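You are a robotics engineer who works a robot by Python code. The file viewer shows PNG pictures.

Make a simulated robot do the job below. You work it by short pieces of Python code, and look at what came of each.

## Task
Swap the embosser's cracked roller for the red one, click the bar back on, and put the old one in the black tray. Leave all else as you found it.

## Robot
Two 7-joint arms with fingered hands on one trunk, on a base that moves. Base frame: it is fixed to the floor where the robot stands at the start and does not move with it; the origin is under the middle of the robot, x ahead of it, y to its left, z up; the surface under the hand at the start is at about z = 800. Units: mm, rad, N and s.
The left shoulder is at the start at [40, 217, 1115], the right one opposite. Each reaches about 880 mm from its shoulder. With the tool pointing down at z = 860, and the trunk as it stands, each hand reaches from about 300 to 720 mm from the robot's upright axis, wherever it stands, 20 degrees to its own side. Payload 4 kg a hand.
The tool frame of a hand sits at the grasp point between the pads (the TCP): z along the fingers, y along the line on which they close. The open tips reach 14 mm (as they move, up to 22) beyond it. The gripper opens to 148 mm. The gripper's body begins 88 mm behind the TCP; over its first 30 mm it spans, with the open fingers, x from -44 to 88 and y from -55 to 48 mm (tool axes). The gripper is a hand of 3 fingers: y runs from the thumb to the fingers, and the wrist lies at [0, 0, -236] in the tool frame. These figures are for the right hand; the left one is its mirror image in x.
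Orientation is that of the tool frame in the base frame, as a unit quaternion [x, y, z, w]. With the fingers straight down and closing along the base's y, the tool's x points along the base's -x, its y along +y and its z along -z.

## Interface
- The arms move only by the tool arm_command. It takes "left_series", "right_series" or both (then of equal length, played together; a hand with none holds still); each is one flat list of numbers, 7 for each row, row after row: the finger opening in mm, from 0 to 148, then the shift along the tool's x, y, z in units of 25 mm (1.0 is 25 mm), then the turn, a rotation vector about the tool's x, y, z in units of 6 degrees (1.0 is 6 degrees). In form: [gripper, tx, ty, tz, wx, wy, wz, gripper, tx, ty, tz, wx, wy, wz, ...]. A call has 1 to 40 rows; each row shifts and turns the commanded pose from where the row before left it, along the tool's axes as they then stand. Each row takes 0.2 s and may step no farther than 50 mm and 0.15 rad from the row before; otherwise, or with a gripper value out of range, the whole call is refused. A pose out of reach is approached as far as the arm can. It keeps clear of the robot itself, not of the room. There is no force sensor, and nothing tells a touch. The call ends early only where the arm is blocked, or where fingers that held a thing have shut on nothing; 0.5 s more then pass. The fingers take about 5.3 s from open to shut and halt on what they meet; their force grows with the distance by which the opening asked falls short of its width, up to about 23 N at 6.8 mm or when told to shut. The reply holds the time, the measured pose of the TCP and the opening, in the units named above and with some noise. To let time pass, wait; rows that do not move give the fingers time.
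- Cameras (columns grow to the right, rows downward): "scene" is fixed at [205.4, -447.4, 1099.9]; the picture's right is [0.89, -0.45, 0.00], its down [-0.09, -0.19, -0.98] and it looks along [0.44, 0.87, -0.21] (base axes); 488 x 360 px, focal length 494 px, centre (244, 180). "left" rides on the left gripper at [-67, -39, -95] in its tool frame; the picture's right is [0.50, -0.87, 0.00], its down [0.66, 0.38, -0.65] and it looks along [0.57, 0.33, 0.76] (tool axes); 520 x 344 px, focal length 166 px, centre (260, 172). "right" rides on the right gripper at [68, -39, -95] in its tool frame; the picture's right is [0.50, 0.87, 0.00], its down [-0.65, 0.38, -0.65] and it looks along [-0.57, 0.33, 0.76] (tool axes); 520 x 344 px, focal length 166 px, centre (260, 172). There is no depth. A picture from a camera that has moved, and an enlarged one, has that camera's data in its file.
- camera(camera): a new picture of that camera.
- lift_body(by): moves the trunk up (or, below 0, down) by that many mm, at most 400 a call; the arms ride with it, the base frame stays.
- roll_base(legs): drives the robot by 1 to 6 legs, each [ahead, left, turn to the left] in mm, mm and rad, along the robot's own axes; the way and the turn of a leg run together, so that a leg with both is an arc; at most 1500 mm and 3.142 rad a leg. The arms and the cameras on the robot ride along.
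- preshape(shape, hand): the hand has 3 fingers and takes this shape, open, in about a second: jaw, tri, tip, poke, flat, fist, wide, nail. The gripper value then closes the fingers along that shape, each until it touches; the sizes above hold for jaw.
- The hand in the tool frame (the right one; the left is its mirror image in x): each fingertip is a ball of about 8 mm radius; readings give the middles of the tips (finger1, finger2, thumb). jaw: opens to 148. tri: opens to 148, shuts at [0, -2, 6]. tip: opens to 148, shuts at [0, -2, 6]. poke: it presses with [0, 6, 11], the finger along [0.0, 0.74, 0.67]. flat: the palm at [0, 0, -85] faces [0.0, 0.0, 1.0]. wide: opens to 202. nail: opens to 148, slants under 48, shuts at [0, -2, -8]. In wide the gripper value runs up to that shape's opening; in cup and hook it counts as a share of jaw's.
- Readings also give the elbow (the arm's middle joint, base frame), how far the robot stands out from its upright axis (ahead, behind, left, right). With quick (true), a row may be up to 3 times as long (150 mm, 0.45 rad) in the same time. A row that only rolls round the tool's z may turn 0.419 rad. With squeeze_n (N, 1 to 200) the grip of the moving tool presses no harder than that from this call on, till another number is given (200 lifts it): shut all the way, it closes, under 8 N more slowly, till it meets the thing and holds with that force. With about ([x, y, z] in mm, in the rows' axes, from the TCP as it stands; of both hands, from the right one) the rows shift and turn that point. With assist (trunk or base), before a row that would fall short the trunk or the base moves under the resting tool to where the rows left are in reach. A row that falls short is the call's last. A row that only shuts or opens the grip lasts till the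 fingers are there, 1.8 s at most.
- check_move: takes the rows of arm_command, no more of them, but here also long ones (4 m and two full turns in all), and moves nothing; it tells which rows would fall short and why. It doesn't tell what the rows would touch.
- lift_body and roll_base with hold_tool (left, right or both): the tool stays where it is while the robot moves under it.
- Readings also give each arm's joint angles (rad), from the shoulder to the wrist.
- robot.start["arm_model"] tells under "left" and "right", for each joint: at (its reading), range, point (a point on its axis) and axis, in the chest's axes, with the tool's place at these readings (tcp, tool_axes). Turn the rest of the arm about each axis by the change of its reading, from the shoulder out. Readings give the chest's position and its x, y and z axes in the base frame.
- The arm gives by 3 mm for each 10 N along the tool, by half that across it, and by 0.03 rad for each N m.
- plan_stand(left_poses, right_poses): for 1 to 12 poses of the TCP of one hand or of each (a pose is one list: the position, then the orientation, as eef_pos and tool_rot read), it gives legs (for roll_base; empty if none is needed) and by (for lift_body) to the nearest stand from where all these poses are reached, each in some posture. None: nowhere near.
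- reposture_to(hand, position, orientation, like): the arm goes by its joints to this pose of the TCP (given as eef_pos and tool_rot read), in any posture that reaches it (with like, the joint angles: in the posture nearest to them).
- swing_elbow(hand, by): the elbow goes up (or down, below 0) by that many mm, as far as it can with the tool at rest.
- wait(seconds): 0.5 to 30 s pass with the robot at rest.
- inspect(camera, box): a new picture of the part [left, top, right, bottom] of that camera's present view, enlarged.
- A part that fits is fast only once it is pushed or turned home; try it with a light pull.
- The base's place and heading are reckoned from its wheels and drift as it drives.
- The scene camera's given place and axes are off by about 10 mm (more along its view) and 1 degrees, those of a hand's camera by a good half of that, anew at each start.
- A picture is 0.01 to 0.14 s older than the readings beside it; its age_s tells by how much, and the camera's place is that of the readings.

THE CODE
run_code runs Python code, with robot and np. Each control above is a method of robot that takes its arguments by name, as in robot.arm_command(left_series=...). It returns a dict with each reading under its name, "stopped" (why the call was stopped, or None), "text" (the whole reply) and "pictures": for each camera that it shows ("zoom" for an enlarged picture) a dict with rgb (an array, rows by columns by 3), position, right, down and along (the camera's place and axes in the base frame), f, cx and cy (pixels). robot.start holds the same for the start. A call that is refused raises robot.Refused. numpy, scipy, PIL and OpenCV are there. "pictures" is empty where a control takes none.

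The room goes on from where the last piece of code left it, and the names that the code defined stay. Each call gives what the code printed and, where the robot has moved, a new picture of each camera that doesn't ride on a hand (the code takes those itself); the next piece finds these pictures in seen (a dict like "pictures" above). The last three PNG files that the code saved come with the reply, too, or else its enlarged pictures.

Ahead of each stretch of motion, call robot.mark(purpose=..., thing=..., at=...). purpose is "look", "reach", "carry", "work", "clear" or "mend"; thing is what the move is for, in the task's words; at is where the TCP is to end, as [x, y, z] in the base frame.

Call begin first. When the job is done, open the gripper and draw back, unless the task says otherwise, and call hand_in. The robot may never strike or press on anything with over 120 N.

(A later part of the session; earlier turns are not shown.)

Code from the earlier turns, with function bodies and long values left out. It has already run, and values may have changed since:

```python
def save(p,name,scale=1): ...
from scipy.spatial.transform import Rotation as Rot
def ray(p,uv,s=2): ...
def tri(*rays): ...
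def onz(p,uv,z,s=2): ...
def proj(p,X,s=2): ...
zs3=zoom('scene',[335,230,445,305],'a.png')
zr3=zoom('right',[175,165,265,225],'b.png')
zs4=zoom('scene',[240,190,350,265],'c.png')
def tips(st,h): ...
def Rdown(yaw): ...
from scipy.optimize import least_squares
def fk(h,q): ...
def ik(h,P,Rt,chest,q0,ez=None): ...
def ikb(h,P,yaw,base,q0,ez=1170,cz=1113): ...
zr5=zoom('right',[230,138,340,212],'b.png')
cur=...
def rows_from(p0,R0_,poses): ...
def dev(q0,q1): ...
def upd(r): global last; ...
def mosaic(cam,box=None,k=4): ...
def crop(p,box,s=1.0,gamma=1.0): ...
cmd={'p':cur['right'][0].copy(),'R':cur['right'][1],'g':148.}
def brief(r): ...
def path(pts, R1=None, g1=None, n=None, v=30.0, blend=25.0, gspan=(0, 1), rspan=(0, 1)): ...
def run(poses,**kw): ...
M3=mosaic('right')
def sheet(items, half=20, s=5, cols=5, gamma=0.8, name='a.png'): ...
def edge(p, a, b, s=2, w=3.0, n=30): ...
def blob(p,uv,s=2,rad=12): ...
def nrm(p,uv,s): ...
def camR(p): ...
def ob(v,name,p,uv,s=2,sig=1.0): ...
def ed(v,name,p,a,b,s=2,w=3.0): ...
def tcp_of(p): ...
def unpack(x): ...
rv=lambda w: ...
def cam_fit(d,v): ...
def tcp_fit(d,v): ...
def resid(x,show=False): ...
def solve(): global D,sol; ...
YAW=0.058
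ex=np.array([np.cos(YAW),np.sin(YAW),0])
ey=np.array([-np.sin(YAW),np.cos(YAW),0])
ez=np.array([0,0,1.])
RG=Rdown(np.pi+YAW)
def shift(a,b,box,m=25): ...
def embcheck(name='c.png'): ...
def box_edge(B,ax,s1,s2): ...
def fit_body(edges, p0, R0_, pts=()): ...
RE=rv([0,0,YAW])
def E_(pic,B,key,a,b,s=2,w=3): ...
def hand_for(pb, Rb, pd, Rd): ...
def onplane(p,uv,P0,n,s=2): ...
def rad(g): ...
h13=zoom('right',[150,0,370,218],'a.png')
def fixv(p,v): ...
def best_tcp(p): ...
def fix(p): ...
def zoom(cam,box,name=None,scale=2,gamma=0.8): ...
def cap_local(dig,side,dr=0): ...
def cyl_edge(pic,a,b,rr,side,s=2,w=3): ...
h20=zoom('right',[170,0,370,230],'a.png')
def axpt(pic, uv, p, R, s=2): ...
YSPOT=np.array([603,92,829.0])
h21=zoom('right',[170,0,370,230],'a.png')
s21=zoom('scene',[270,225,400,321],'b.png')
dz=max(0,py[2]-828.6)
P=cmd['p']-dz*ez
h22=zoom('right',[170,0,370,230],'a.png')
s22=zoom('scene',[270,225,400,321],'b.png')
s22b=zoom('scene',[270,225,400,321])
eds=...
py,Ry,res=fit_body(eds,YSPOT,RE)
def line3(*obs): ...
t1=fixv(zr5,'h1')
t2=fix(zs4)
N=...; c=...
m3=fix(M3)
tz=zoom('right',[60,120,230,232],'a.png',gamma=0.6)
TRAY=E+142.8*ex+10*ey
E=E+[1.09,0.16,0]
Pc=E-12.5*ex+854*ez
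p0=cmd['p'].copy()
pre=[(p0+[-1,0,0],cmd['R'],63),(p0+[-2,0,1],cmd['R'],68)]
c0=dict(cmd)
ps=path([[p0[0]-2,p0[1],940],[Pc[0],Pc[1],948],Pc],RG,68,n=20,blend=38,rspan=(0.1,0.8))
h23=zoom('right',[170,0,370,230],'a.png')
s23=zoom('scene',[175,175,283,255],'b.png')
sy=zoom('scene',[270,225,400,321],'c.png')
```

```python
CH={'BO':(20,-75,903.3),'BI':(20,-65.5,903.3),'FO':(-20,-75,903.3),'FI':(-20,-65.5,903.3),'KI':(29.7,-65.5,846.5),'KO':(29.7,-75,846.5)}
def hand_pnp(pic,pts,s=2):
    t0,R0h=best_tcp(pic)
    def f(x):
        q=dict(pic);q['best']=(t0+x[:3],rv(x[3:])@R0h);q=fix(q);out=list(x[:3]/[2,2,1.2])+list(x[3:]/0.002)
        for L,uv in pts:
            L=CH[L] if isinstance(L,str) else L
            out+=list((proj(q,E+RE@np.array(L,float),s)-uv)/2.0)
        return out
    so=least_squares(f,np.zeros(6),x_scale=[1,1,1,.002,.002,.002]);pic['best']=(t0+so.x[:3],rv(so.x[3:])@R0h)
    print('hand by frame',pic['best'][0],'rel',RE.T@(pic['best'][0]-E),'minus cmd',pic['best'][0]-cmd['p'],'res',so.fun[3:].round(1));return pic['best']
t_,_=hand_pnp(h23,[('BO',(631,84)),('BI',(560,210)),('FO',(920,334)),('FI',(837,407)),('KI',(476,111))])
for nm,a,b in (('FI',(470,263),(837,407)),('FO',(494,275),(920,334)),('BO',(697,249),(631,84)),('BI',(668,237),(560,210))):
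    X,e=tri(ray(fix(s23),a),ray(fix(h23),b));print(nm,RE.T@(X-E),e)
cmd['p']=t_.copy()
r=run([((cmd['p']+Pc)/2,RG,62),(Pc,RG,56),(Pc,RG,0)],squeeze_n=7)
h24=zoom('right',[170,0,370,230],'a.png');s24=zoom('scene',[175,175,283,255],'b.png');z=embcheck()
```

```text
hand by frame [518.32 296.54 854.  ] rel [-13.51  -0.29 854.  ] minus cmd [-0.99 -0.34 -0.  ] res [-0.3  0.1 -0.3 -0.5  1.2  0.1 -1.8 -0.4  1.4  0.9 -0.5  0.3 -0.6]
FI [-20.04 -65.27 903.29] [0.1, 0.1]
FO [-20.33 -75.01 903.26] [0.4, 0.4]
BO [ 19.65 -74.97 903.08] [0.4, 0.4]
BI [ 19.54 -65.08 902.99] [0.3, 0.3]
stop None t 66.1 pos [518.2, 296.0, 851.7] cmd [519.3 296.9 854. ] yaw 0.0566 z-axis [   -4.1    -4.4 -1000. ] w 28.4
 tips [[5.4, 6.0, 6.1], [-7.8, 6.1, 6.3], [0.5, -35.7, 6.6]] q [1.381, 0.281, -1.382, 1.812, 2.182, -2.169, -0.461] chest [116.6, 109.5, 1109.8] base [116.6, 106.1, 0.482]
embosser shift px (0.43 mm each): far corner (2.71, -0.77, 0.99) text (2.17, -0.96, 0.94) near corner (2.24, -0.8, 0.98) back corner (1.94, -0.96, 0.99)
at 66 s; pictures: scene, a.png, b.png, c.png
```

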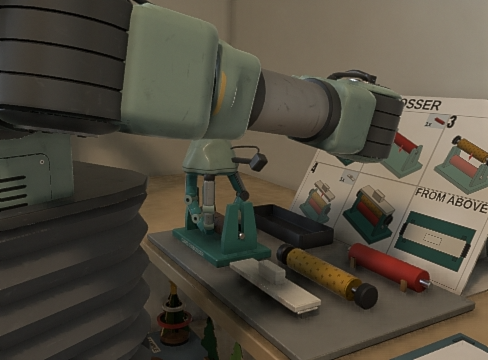

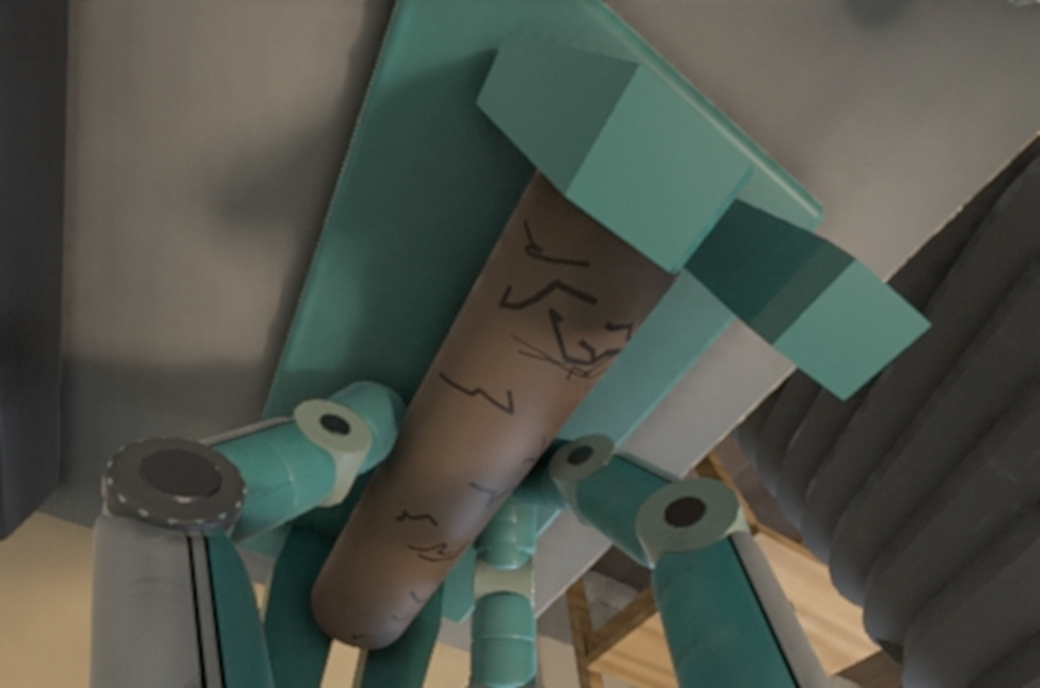

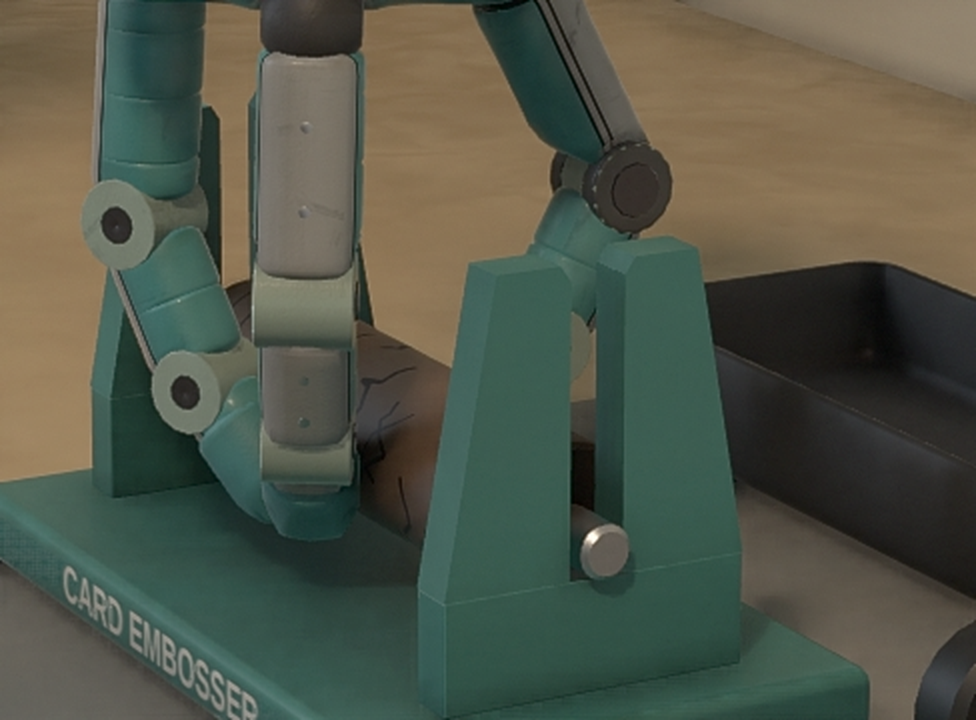

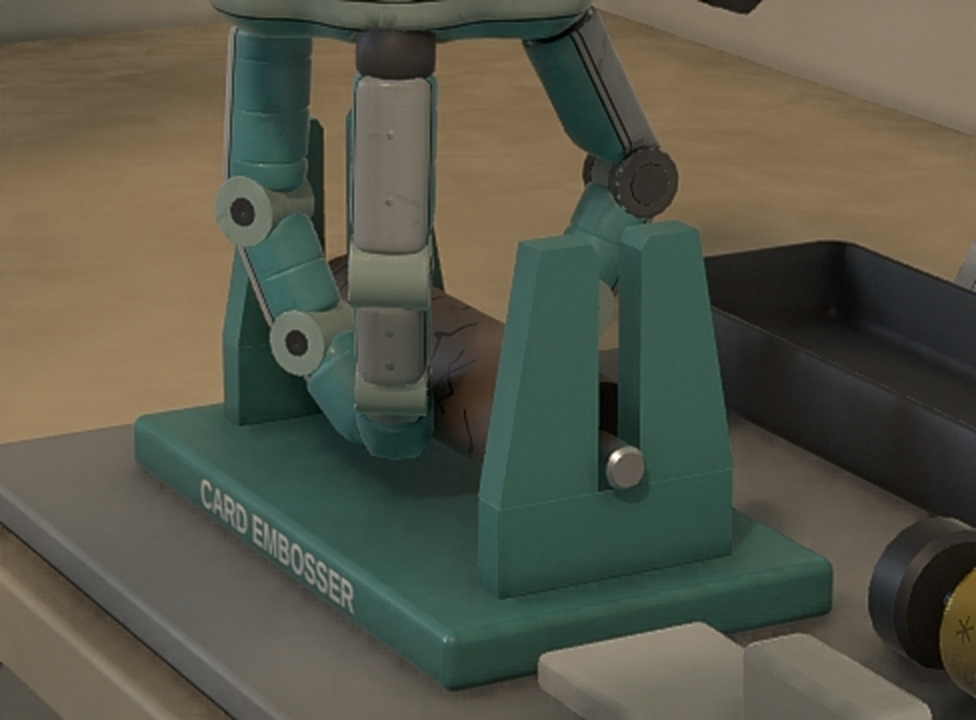

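```python
p0=cmd['p'].copy()
robot.mark(purpose='carry',thing='cracked roller',at=list(TRAY-14*ex+840*ez))
r=run(path([p0+[-1.8,0,4],p0+[-1.8,0,72]],n=9,blend=2))
h25=zoom('right',[170,0,370,230],'a.png');s25=zoom('scene',[175,150,270,220],'b.png');z=embcheck();print(tcp_of(h25)[0])
```

```text
stop None t 68.5 pos [517.9, 297.8, 925.3] cmd [517.5 296.9 926. ] yaw 0.0566 z-axis [   -2.7    -2.9 -1000. ] w 27.9
 tips [[5.4, 6.0, 6.1], [-6.4, 6.8, 5.8], [0.5, -35.7, 6.6]] q [1.555, 0.279, -1.375, 1.803, 2.372, -2.197, -0.419] chest [117.2, 109.5, 1109.9] base [116.7, 106.1, 0.482]
embosser shift px (0.43 mm each): far corner (2.76, -0.77, 0.99) text (2.22, -1.02, 0.91) near corner (2.32, -0.8, 0.96) back corner (2.06, -0.9, 0.98)
[518.18 298.4  924.52]
at 68 s; pictures: scene, a.png, b.png, c.png
```

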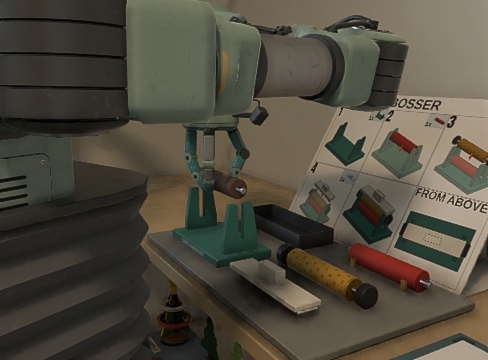

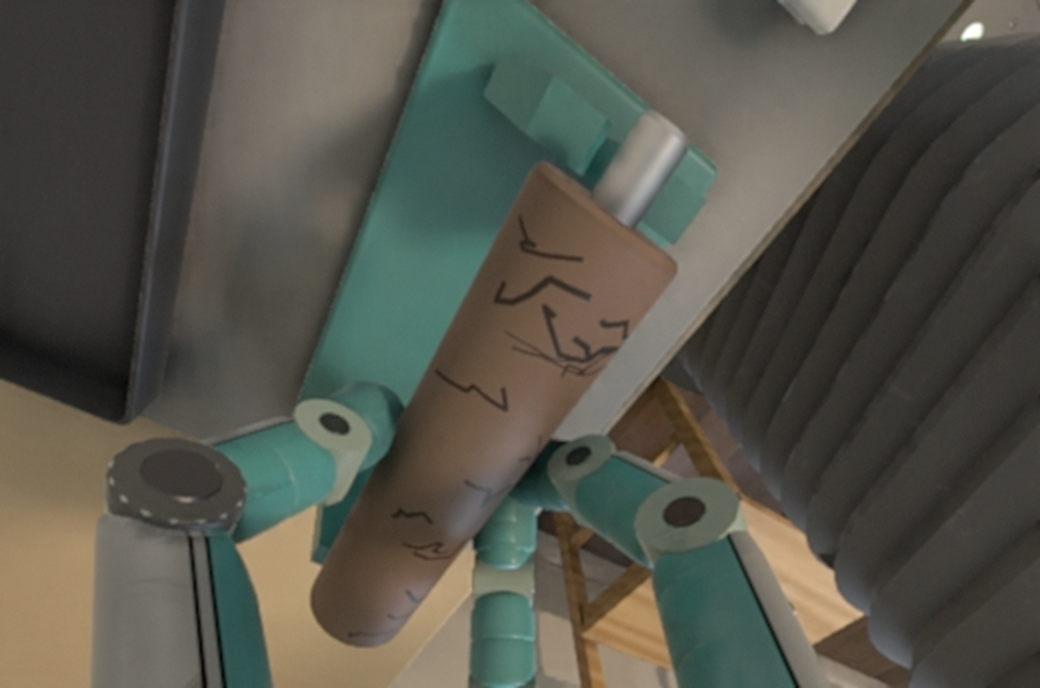

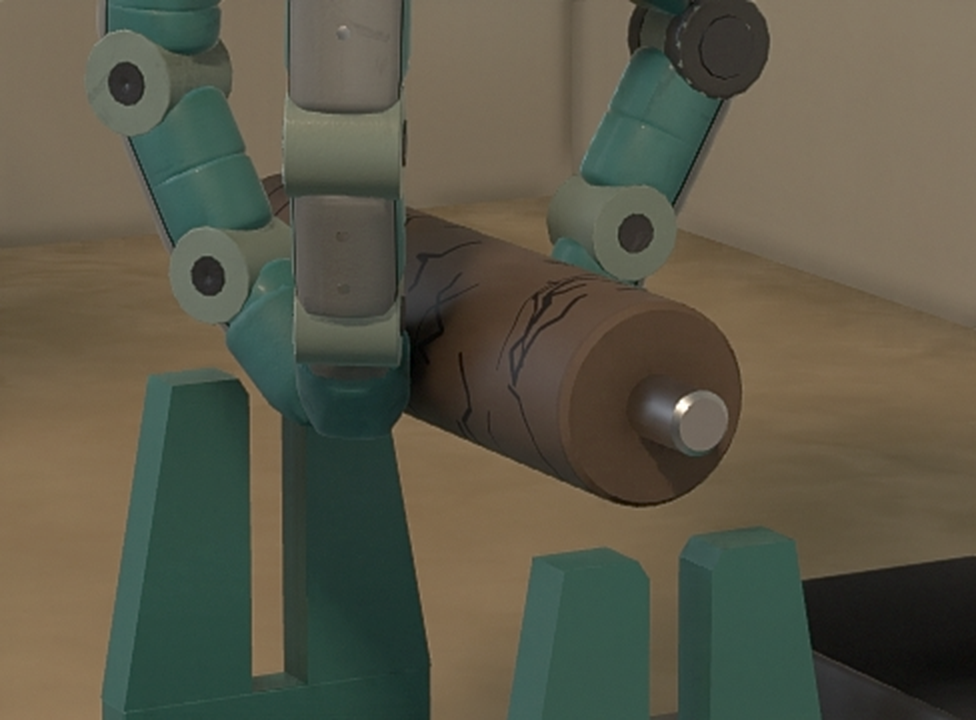

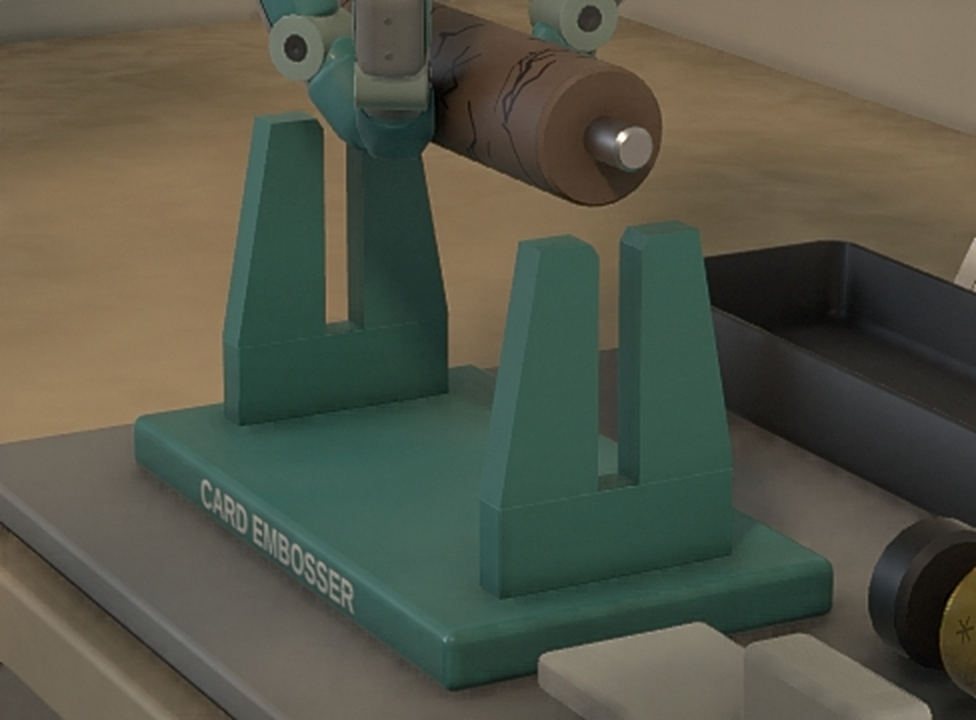

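```python
t_,_=hand_pnp(h25,[('BO',(557,76)),('BI',(526,132)),('FO',(706,200)),('FI',(675,243)),('KI',(484,95))])
eds=[cyl_edge(h25,(530,178),(410,395),16,(1,0,0)),cyl_edge(h25,(672,280),(560,433),16,(-1,0,0)),cyl_edge(h25,(470,548),(405,628),16,(-1,0,0)),cyl_edge(s25,(412,210),(545,255),16,(0,0,1)),cyl_edge(s25,(415,415),(600,495),16,(0,0,-1))]
pc,Rc,res=fit_body(eds,E+925*ez,RE);print(RE.T@(pc-E),np.degrees(Rot.from_matrix(RE.T@Rc).as_rotvec()),res)
print('in hand',cmd['R'].inv().apply(pc-t_))
for uv in ((538,164),(679,267),(646,114),(688,146)): print(uv,axpt(h25,uv,pc,Rc))
print('axle end',axpt(s25,(703,422),pc,Rc))
cmd['p']=t_.copy()
P1,R1_=hand_for(pc,Rc,TRAY+3.5*ex+852*ez,RE);print(P1)
p0=cmd['p'].copy()
r=run(path([[P1[0],P1[1],p0[2]+2],P1],R1_,n=12,blend=45,rspan=(0.1,0.8)))
h26=zoom('right',[150,0,390,240],'a.png',gamma=0.65);s26=zoom('scene',[240,180,350,261],'b.png',gamma=0.65);print(tcp_of(h26)[0])
```

```text
hand by frame [518.7  298.11 926.34] rel [-13.04   1.27 926.34] minus cmd [1.19 1.23 0.34] res [-0.3  0.  -0.1 -1.3  0.   0.4 -0.5  0.5  0.8  0.1  0.5  0.5 -0.7]
[  1.65  -0.   923.39] [-0.35  0.    0.18] [ 0.17  0.04  0.13  0.1  -0.06  0.03 -0.04 -0.04 -0.08  0.05]
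in hand [  1.27 -14.69   2.95]
(538, 164) (-63.1, 15.6)
(679, 267) (-63.6, 15.6)
(646, 114) (-77.7, 4.2)
(688, 146) (-77.8, 4.5)
axle end (-77.1, 0.3)
[661.44 316.35 854.96]
stop None t 71.4 pos [660.6, 316.1, 853.9] cmd [661.4 316.4 855. ] yaw 0.0594 z-axis [    1.2     7.1 -1000. ] w 27.9
 tips [[5.4, 6.0, 6.1], [-6.4, 6.8, 5.8], [0.5, -35.7, 6.6]] q [1.344, 0.239, -1.194, 1.276, 2.061, -2.248, -0.956] chest [118.6, 109.5, 1107.7] base [116.7, 106.1, 0.482]
[659.18 315.78 853.46]
at 71 s; pictures: scene, a.png, b.png
```

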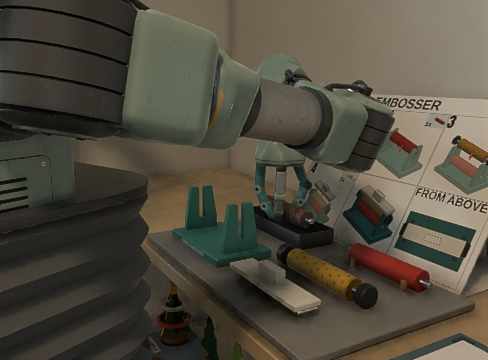

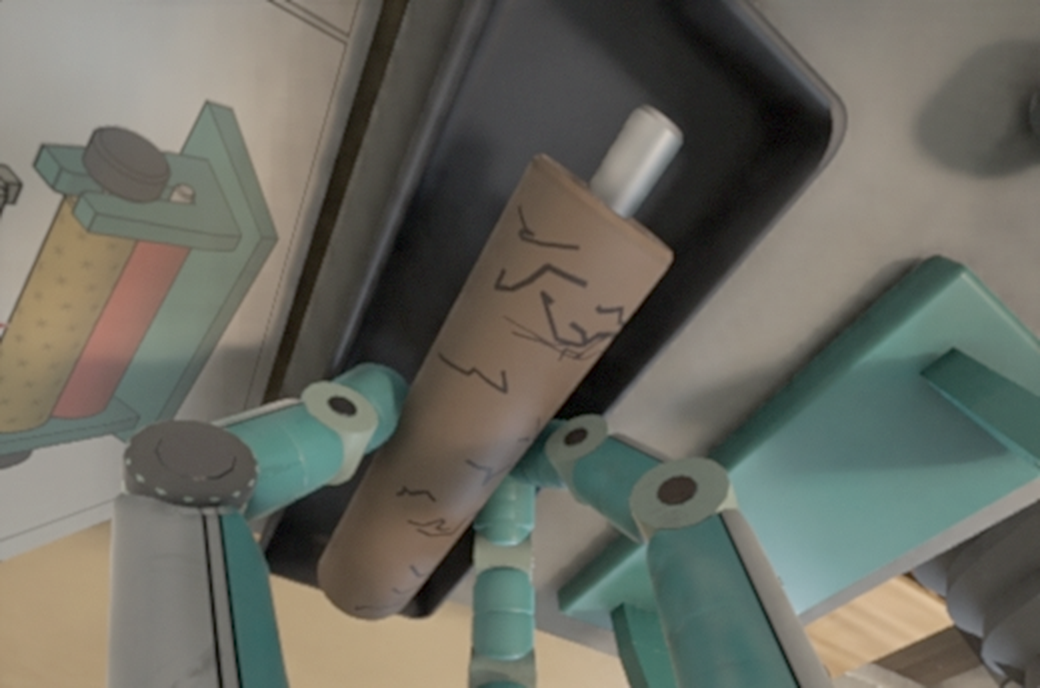

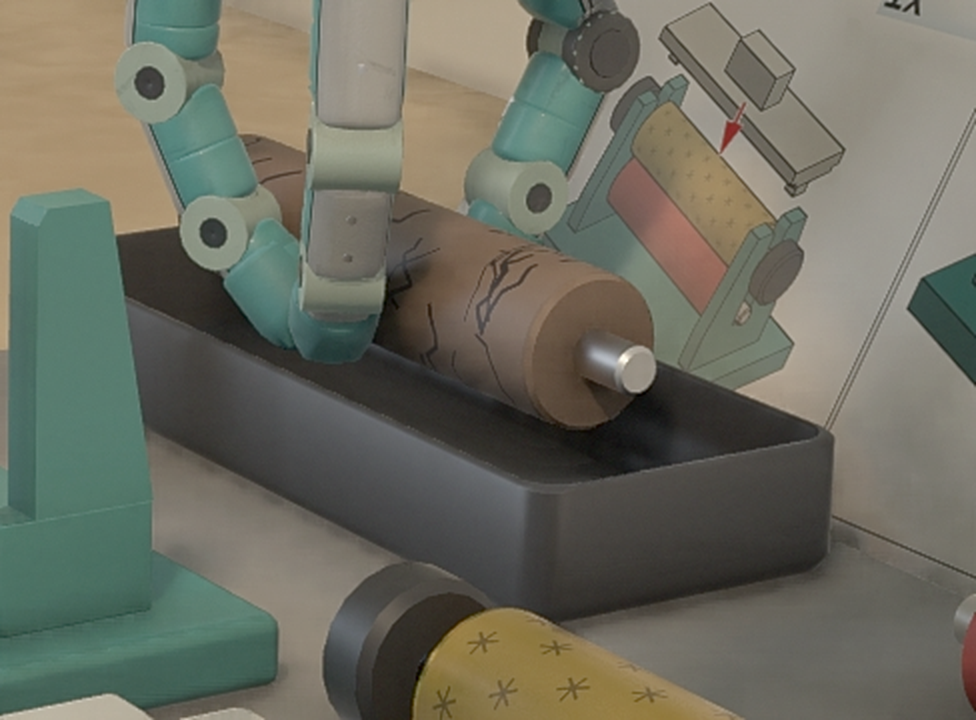

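```python
f26=fix(h26);t_=h26['best'][0]
for nm,a,b in (('front outer',(830,168),(615,405)),('back outer',(468,10),(336,362)),('back inner',(490,10),(355,352)),('near outer',(752,5),(835,92))):
    A,B=edge(h26,a,b);print(nm,RE.T@(onz(f26,A,839)-t_),RE.T@(onz(f26,B,839)-t_))
print(t_,last['right_elbow'])
```

```text
front outer [-22.46 -92.14 -15.32] [-21.67 -27.26 -15.32]
back outer [ 50.73 -74.98 -15.32] [ 48.81  -0.5  -15.32]
back inner [ 48.16 -76.7  -15.32] [ 48.09  -5.38 -15.32]
near outer [   9.39 -100.11  -15.32] [ -13.21 -100.08  -15.32]
[660.66 316.15 854.32] [592.7, 43.1, 1037.8]
at 71 s; pictures: none, as the robot has not moved
```

```python
cmd['p']=t_.copy();p0=cmd['p'].copy();Pl=p0+0.3*ex-11.3*ez
r=run(path([Pl],n=3))
robot.mark(purpose='clear',thing='cracked roller',at=list(Pl+5*ex))
r=run([(Pl+dx*ex,cmd['R'],g) for dx,g in ((0.5,32),(1.5,37),(3,42),(4.5,46),(5.5,50))])
h27=zoom('right',[150,0,390,240],'a.png',gamma=0.65);s27=zoom('scene',[240,180,350,261],'b.png',gamma=0.65);print('tray',shift(s26,s27,[380,200,425,300]))
```

```text
stop None t 72.3 pos [662.2, 315.5, 842.0] cmd [661.  316.2 843. ] yaw 0.0594 z-axis [    1.2     7.1 -1000. ] w 27.9
 tips [[5.4, 6.0, 6.1], [-6.4, 6.8, 5.8], [0.5, -35.7, 6.6]] q [1.321, 0.234, -1.187, 1.264, 2.028, -2.232, -0.979] chest [118.6, 109.6, 1107.7] base [116.7, 106.1, 0.482]
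stop None t 74.1 pos [666.1, 315.2, 842.0] cmd [666.5 316.5 843. ] yaw 0.0594 z-axis [    2.6     8.6 -1000. ] w 48.6
 tips [[24.5, 15.0, 2.4], [-24.2, 14.8, 2.7], [-0.1, -27.1, 3.5]] q [1.323, 0.23, -1.182, 1.243, 2.019, -2.231, -0.998] chest [118.3, 109.5, 1107.7] base [116.6, 106.1, 0.482]
tray (-7.35, 2.45, 0.96)
at 74 s; pictures: scene, a.png, b.png
```

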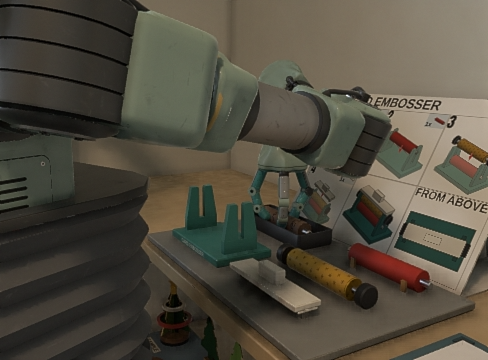

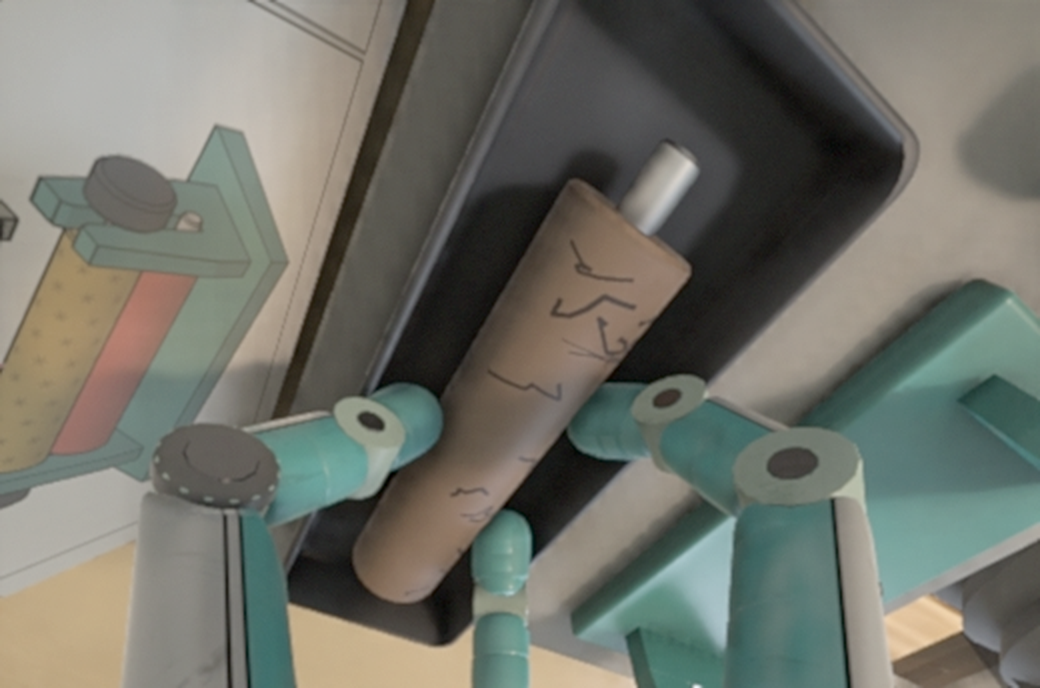

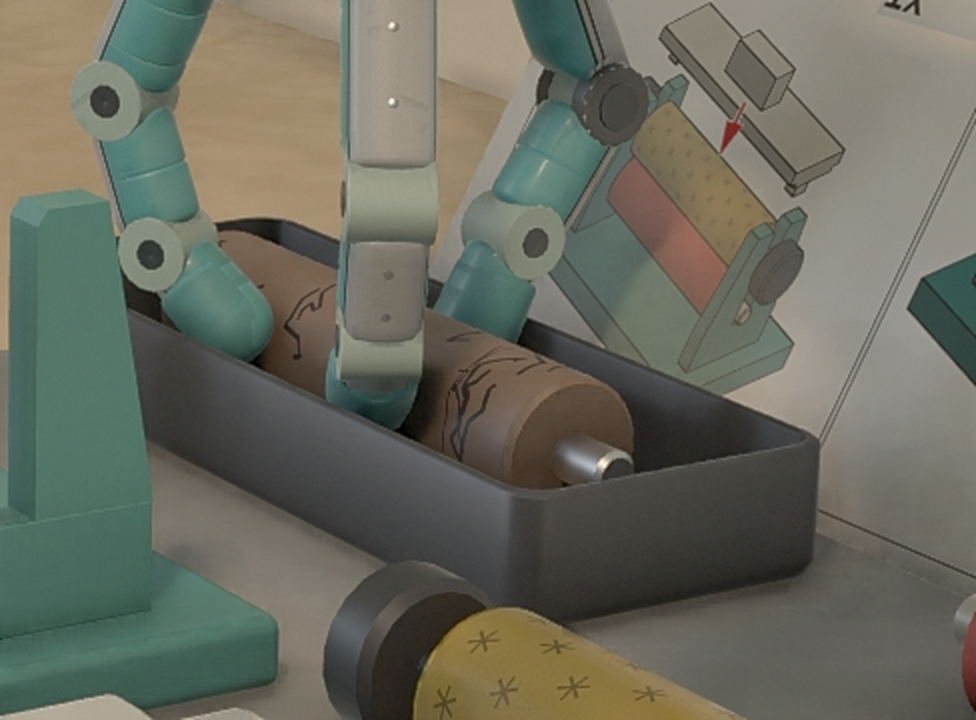

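```python
eds=[cyl_edge(h27,(562,192),(450,378),16,(1,0,0)),cyl_edge(h27,(686,282),(612,375),16,(-1,0,0)),cyl_edge(h27,(560,440),(510,503),16,(-1,0,0)),cyl_edge(s27,(440,313),(595,376),16,(0,0,1)),cyl_edge(s27,(250,232),(335,268),16,(0,0,1))]
pc,Rc,res=fit_body(eds,TRAY+831*ez,RE);print(pc,np.degrees(Rot.from_matrix(RE.T@Rc).as_rotvec()),res);print((tips(last,'right')-pc)@Rc)
eds=[cyl_edge(zs3,(230,150),(800,389),16,(0,0,1)),cyl_edge(zs3,(260,360),(570,507),16,(0,0,-1)),cyl_edge(h22,(170,10),(122,360),16,(-1,0,0)),cyl_edge(tz,(52,5),(62,95),16,(1,0,0)),cyl_edge(h21,(177,10),(127,355),16,(-1,0,0))]
pr,Rr_,res=fit_body(eds,np.array([696,73.4,828]),RE,pts=[(fix(zs3),(0,-78.3,0),(851,523),2),(fixv(zr3,'h0'),(0,-78.3,0),(117,197),2),(fixv(zr3,'h0'),(0,78.3,0),(831,418),2),(fix(h13),(0,78.3,0),(112,465),2)]);print(pr,np.degrees(Rot.from_matrix(RE.T@Rr_).as_rotvec()),res)
print(axpt(tz,(449,140),pr,Rr_))
```

```text
[671.98 315.67 831.12] [0.03 0.   0.08] [ 0.2   0.3   0.14  0.12  0.08  0.07 -0.06 -0.04  0.03 -0.04]
[[-20.89 -24.59   8.24]
 [-20.69  24.11   8.33]
 [ 21.21   0.01   7.47]]
[697.01  73.71 827.85] [ 0.25 -0.    0.68] [-0.21 -0.35 -0.16 -0.04 -0.13 -0.82 -0.05  0.04  0.06 -0.61  0.09  0.1   0.33 -0.22 -0.13 -0.26  0.43  0.16  0.57 -0.3   0.44 -0.49]
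(59.4, 15.1)
at 74 s; pictures: none, as the robot has not moved
```

```python
yr=YAW+0.012;RR=Rdown(np.pi+yr);exr=np.array([np.cos(yr),np.sin(yr),0])
Pr=pr-13.5*exr+3.0*ez
robot.mark(purpose='reach',thing='red roller',at=list(Pr))
p0=cmd['p'].copy()
pre=[(p0+[0,0,2],cmd['R'],54),(p0+[0,0,7],cmd['R'],57)]
c0=dict(cmd);cmd['p']=pre[-1][0];cmd['g']=57
ps=path([[p0[0],p0[1],895],[Pr[0],Pr[1],895],Pr],RR,64,n=16,blend=30,rspan=(0.1,0.8),gspan=(0,0.3));cmd.update(c0)
r=run(pre+ps)
h28=zoom('right',[170,0,370,230],'a.png');s28=zoom('scene',[330,215,450,304],'b.png');st_=zoom('scene',[240,180,350,261],'c.png',gamma=0.65);print(tcp_of(h28)[0],last['right_elbow'])
```

```text
stop None t 78.5 pos [682.8, 70.7, 831.0] cmd [683.5  72.8 830.8] yaw 0.0665 z-axis [    0.    -0. -1000.] w 63.3
 tips [[33.6, 20.5, 5.3], [-33.8, 19.7, 5.8], [0.9, -40.1, 6.5]] q [1.127, 0.857, -1.045, 1.794, 2.138, -2.262, -1.08] chest [118.3, 109.6, 1108.2] base [116.7, 106.1, 0.482]
[683.97  72.51 830.08] [582.0, -187.1, 1018.1]
at 79 s; pictures: scene, a.png, b.png, c.png
```

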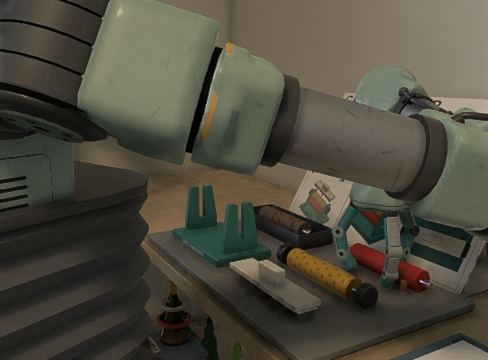

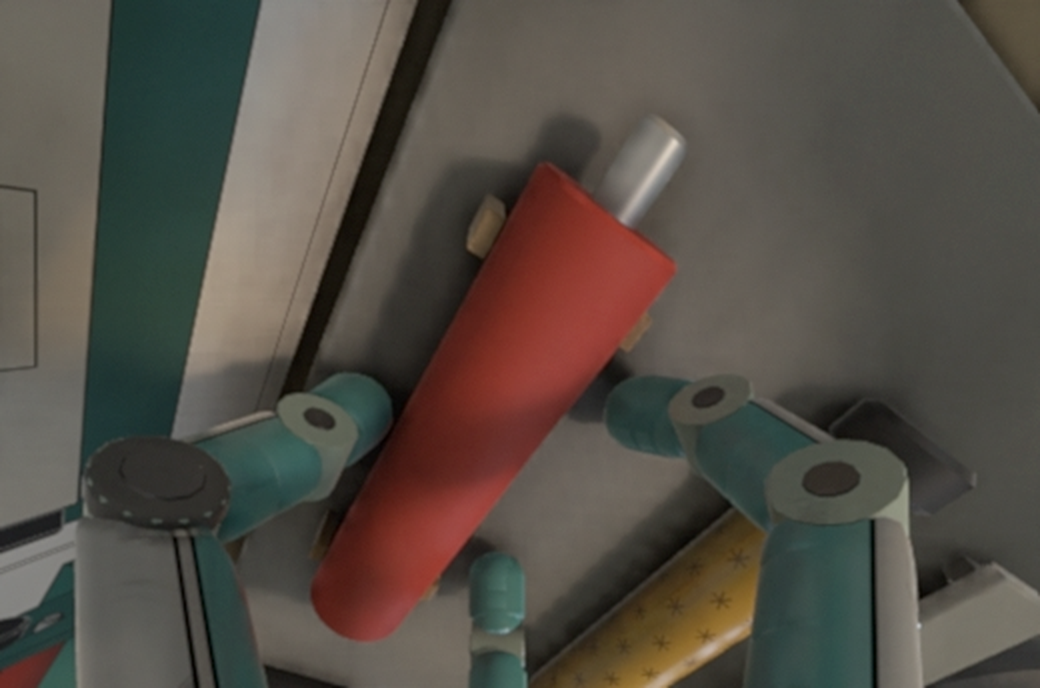

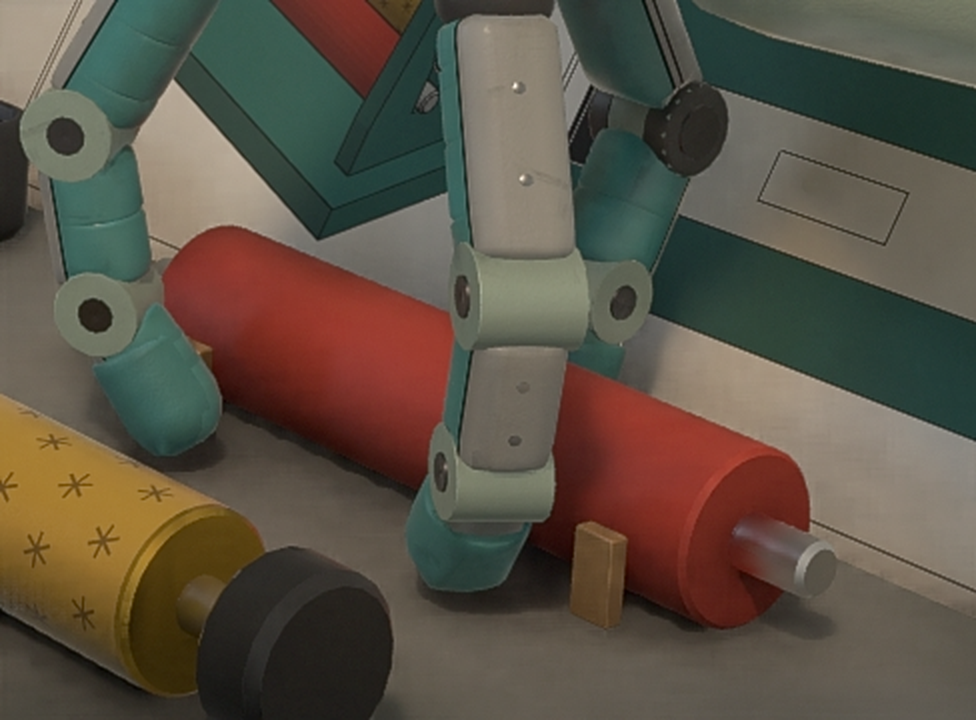

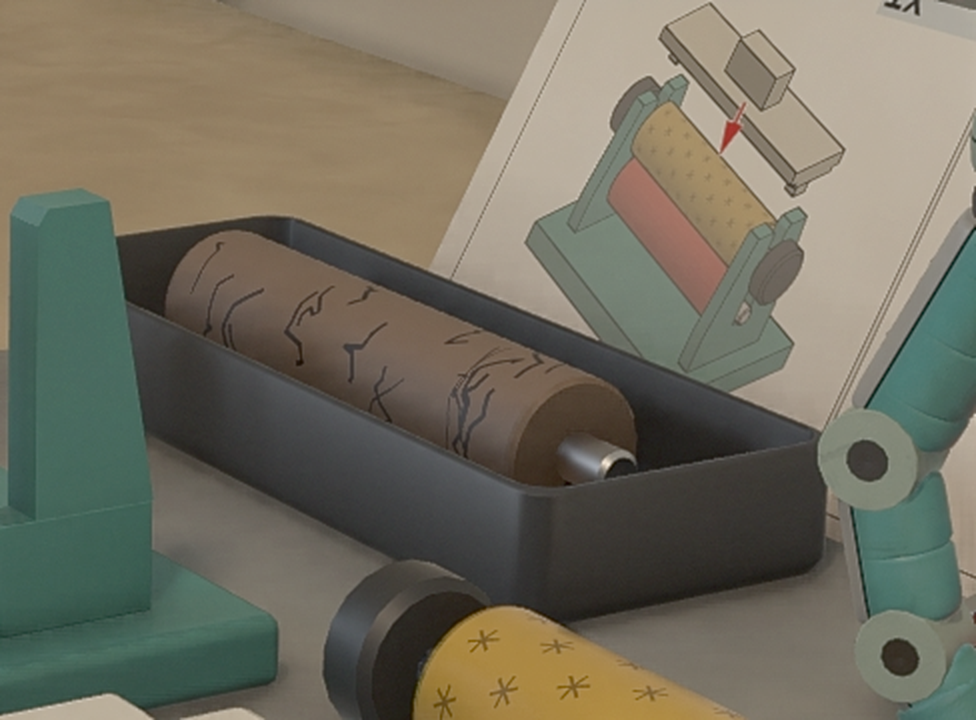

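```python
r=run([(Pr,RR,58),(Pr,RR,0)],squeeze_n=7)
h29=zoom('right',[170,0,370,230],'a.png')
robot.mark(purpose='carry',thing='red roller',at=list(E-14.5*ex+854*ez))
T_=np.array(last['right_fingertips'])
assert 36<T_[:2,1].mean()-T_[2,1]<48
Pi=E-14.5*ex+927*ez
r=run(path([[Pr[0],Pr[1],945],[Pi[0],Pi[1],945],Pi],RG,n=18,blend=45,rspan=(0.2,0.8)))
h30=zoom('right',[170,0,370,230],'b.png');s30=zoom('scene',[175,150,270,220],'c.png');print(tcp_of(h30)[0])
```

```text
stop None t 79.9 pos [685.6, 72.5, 830.7] cmd [683.5  72.8 830.8] yaw 0.0650 z-axis [    4.3    -1.3 -1000. ] w 47.2
 tips [[18.7, 11.5, 2.9], [-18.7, 11.0, 3.5], [0.4, -34.6, 6.4]] q [1.131, 0.853, -1.047, 1.792, 2.135, -2.264, -1.079] chest [118.9, 107.4, 1108.5] base [116.7, 106.1, 0.482]
stop stopped in row 6 (right hand): the held thing left the tool; the commanded pose is now the measured one t 81.4 pos [679.4, 78.0, 916.5] cmd [517.3 296.8 927. ] yaw 0.0665 z-axis [    2.8     0.1 -1000. ] w 28.5
 tips [[18.8, 10.1, 5.2], [-18.4, 9.7, 5.9], [0.4, -23.0, 5.8]] q [1.401, 0.871, -1.173, 1.805, 2.396, -2.354, -0.948] chest [117.9, 108.6, 1109.8] base [116.6, 106.1, 0.482]
[679.17  76.87 915.99]
at 82 s; pictures: scene, a.png, b.png, c.png
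```

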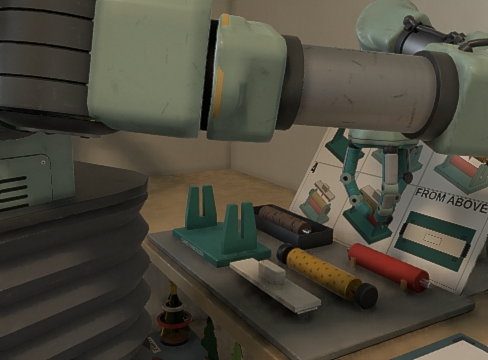

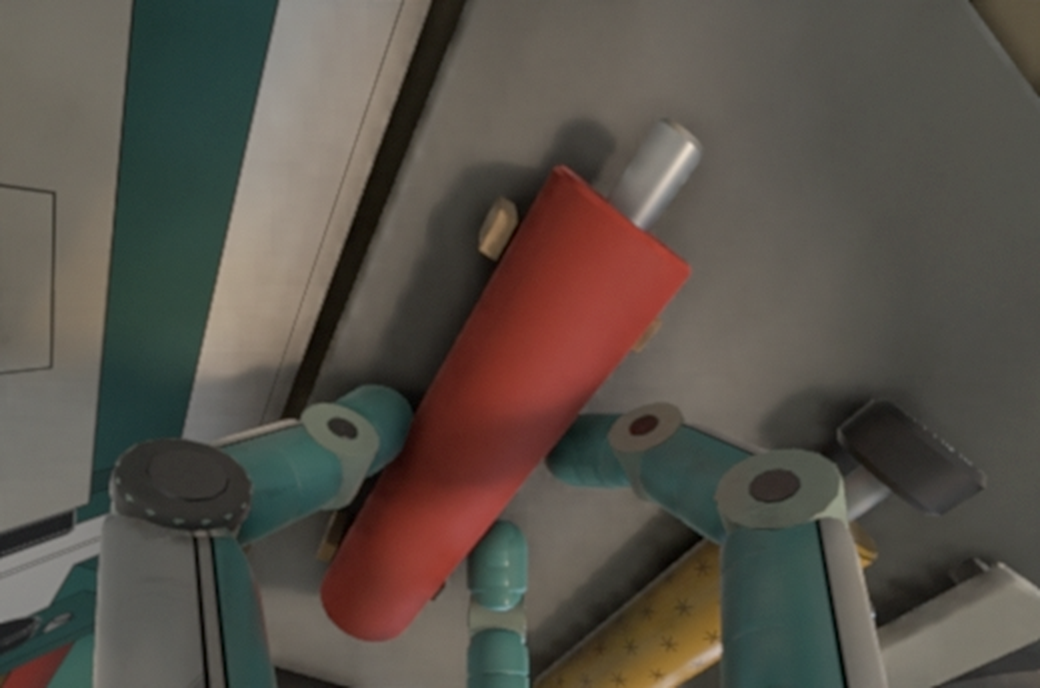

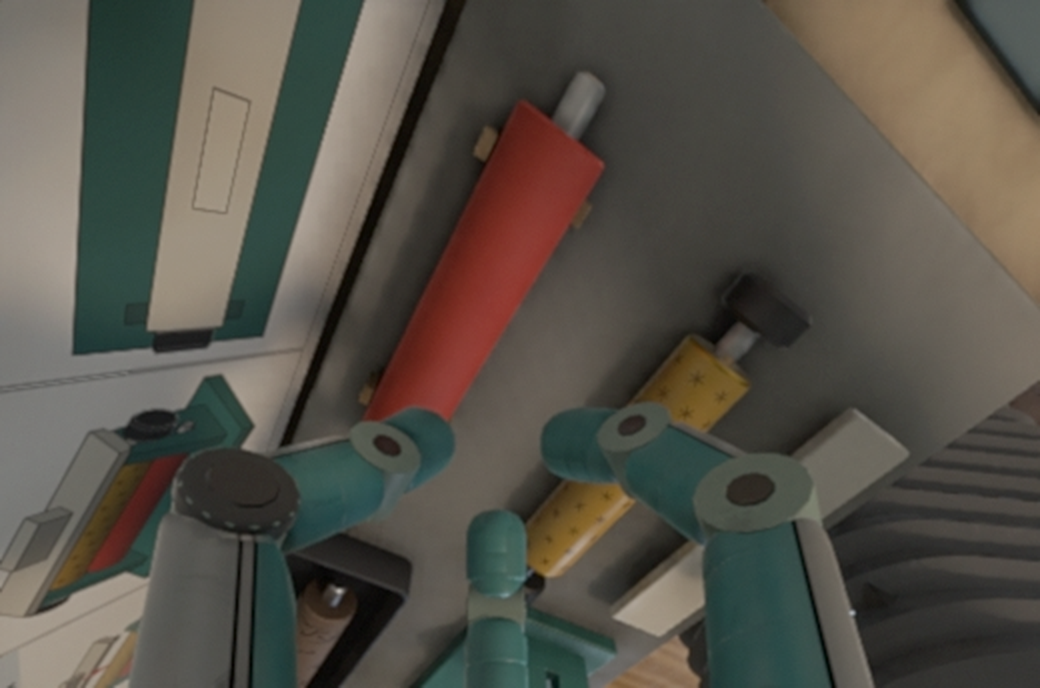

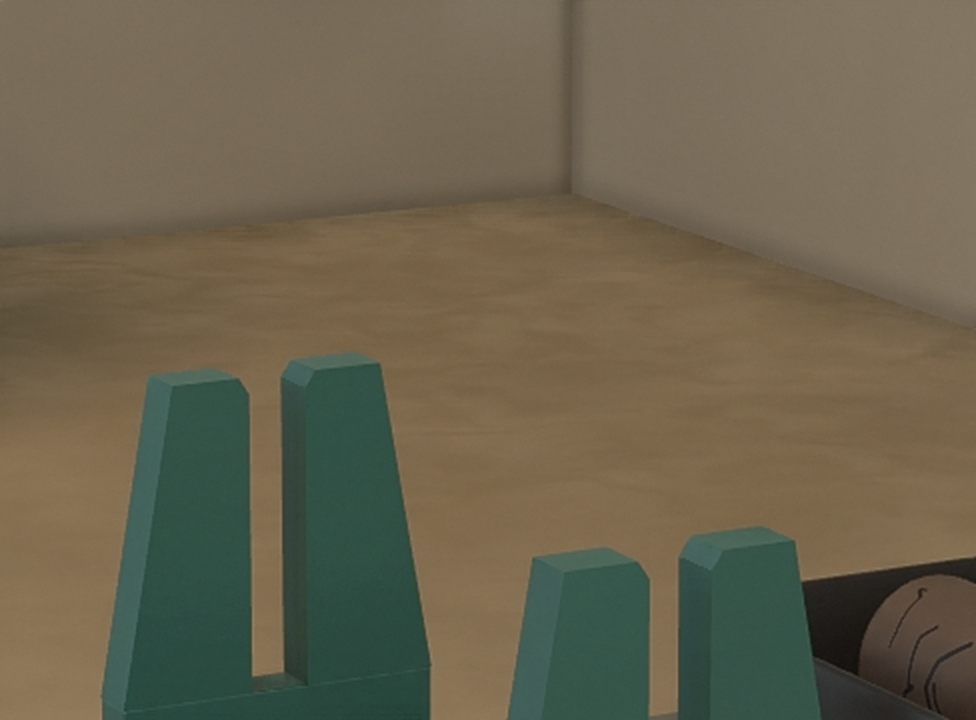

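```python
cmd['p']=(cur['right'][0]+tcp_of(h30)[0])/2;cmd['R']=Rot.concatenate([cur['right'][1],Rot.from_matrix(tcp_of(h30)[1])]).mean();cmd['g']=30
s31=zoom('scene',[330,215,450,304]);print('red moved',shift(s28,s31,[335,220,425,320]),shift(s28,s31,[85,105,150,150]))
Pr=pr-9*exr+0.3*ez
robot.mark(purpose='mend',thing='red roller',at=list(Pr))
r=run(path([Pr+45*ez,Pr],RR,64,n=12,blend=20,gspan=(0,0.45),rspan=(0,0.6)))
h31=zoom('right',[170,0,370,230],'a.png');s31=zoom('scene',[330,215,450,304],'b.png');print(tcp_of(h31)[0])
```

```text
red moved (-1.53, 0.37, 0.95) (-0.56, 0.24, 0.94)
stop None t 85.2 pos [687.3, 73.3, 828.4] cmd [688.   73.1 828.1] yaw 0.0665 z-axis [   -1.5     1.4 -1000. ] w 62.9
 tips [[34.9, 19.5, 5.8], [-35.4, 19.5, 5.6], [0.1, -40.5, 6.4]] q [1.145, 0.855, -1.077, 1.773, 2.117, -2.225, -1.112] chest [118.3, 108.6, 1109.8] base [116.7, 106.1, 0.482]
[686.71  74.1  827.68]
at 85 s; pictures: scene, a.png, b.png
```

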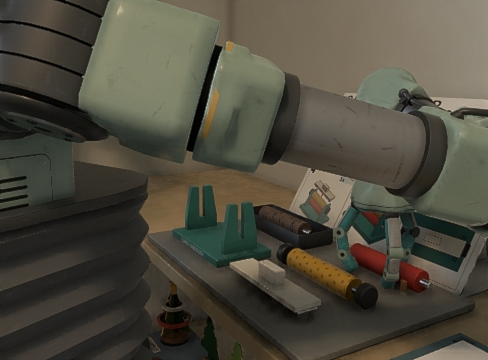

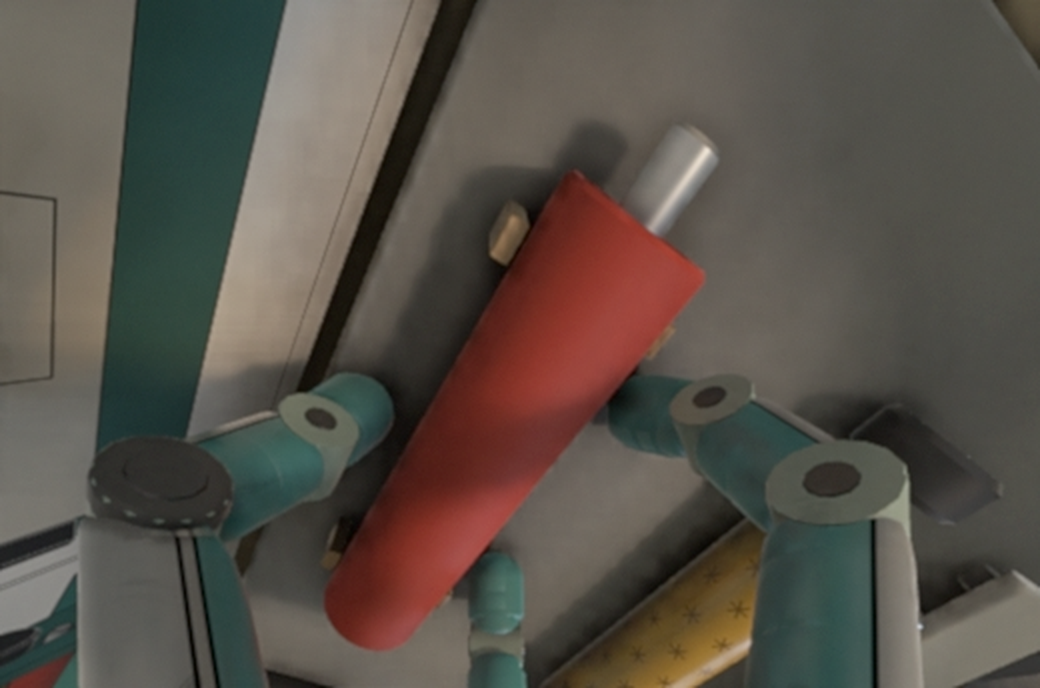

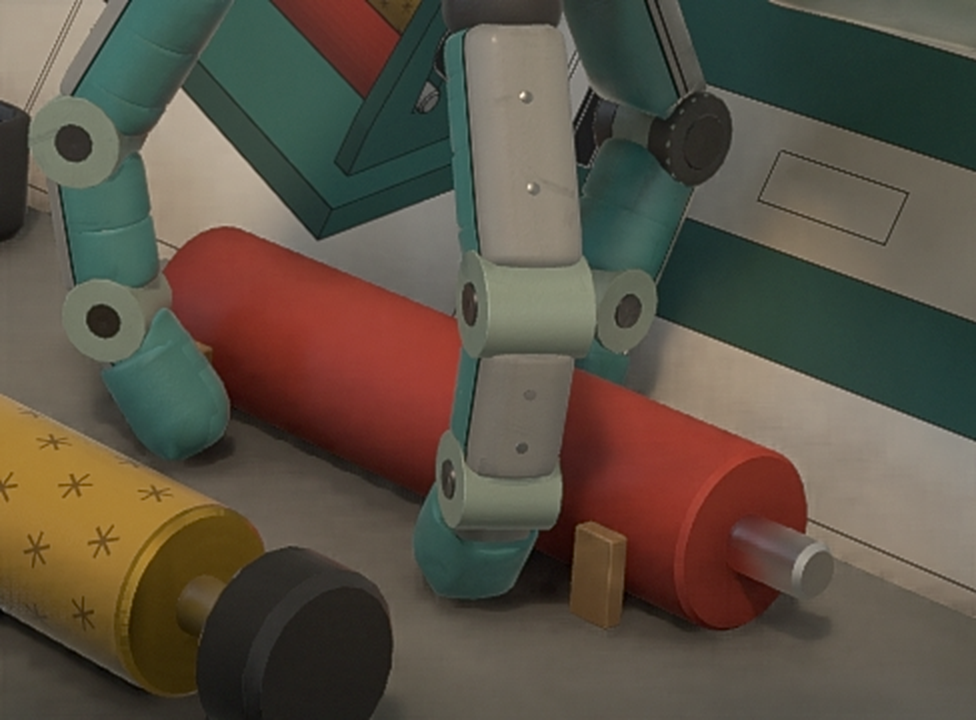

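```python
r=run([(Pr,RR,58),(Pr,RR,52),(Pr,RR,0)],squeeze_n=7)
h32=zoom('right',[170,0,370,230],'a.png');s32=zoom('scene',[330,215,450,304],'b.png');print(tcp_of(h32)[0])
```

```text
stop None t 88.7 pos [686.4, 71.0, 827.5] cmd [688.   73.1 828.1] yaw 0.0679 z-axis [   -2.7    -2.9 -1000. ] w 26.8
 tips [[8.2, 7.0, 6.3], [-7.1, 6.8, 5.1], [0.1, -34.1, 5.7]] q [1.147, 0.855, -1.08, 1.773, 2.122, -2.227, -1.108] chest [117.6, 108.3, 1109.7] base [116.6, 106.1, 0.482]
[686.43  71.56 826.76]
at 89 s; pictures: scene, a.png, b.png
```

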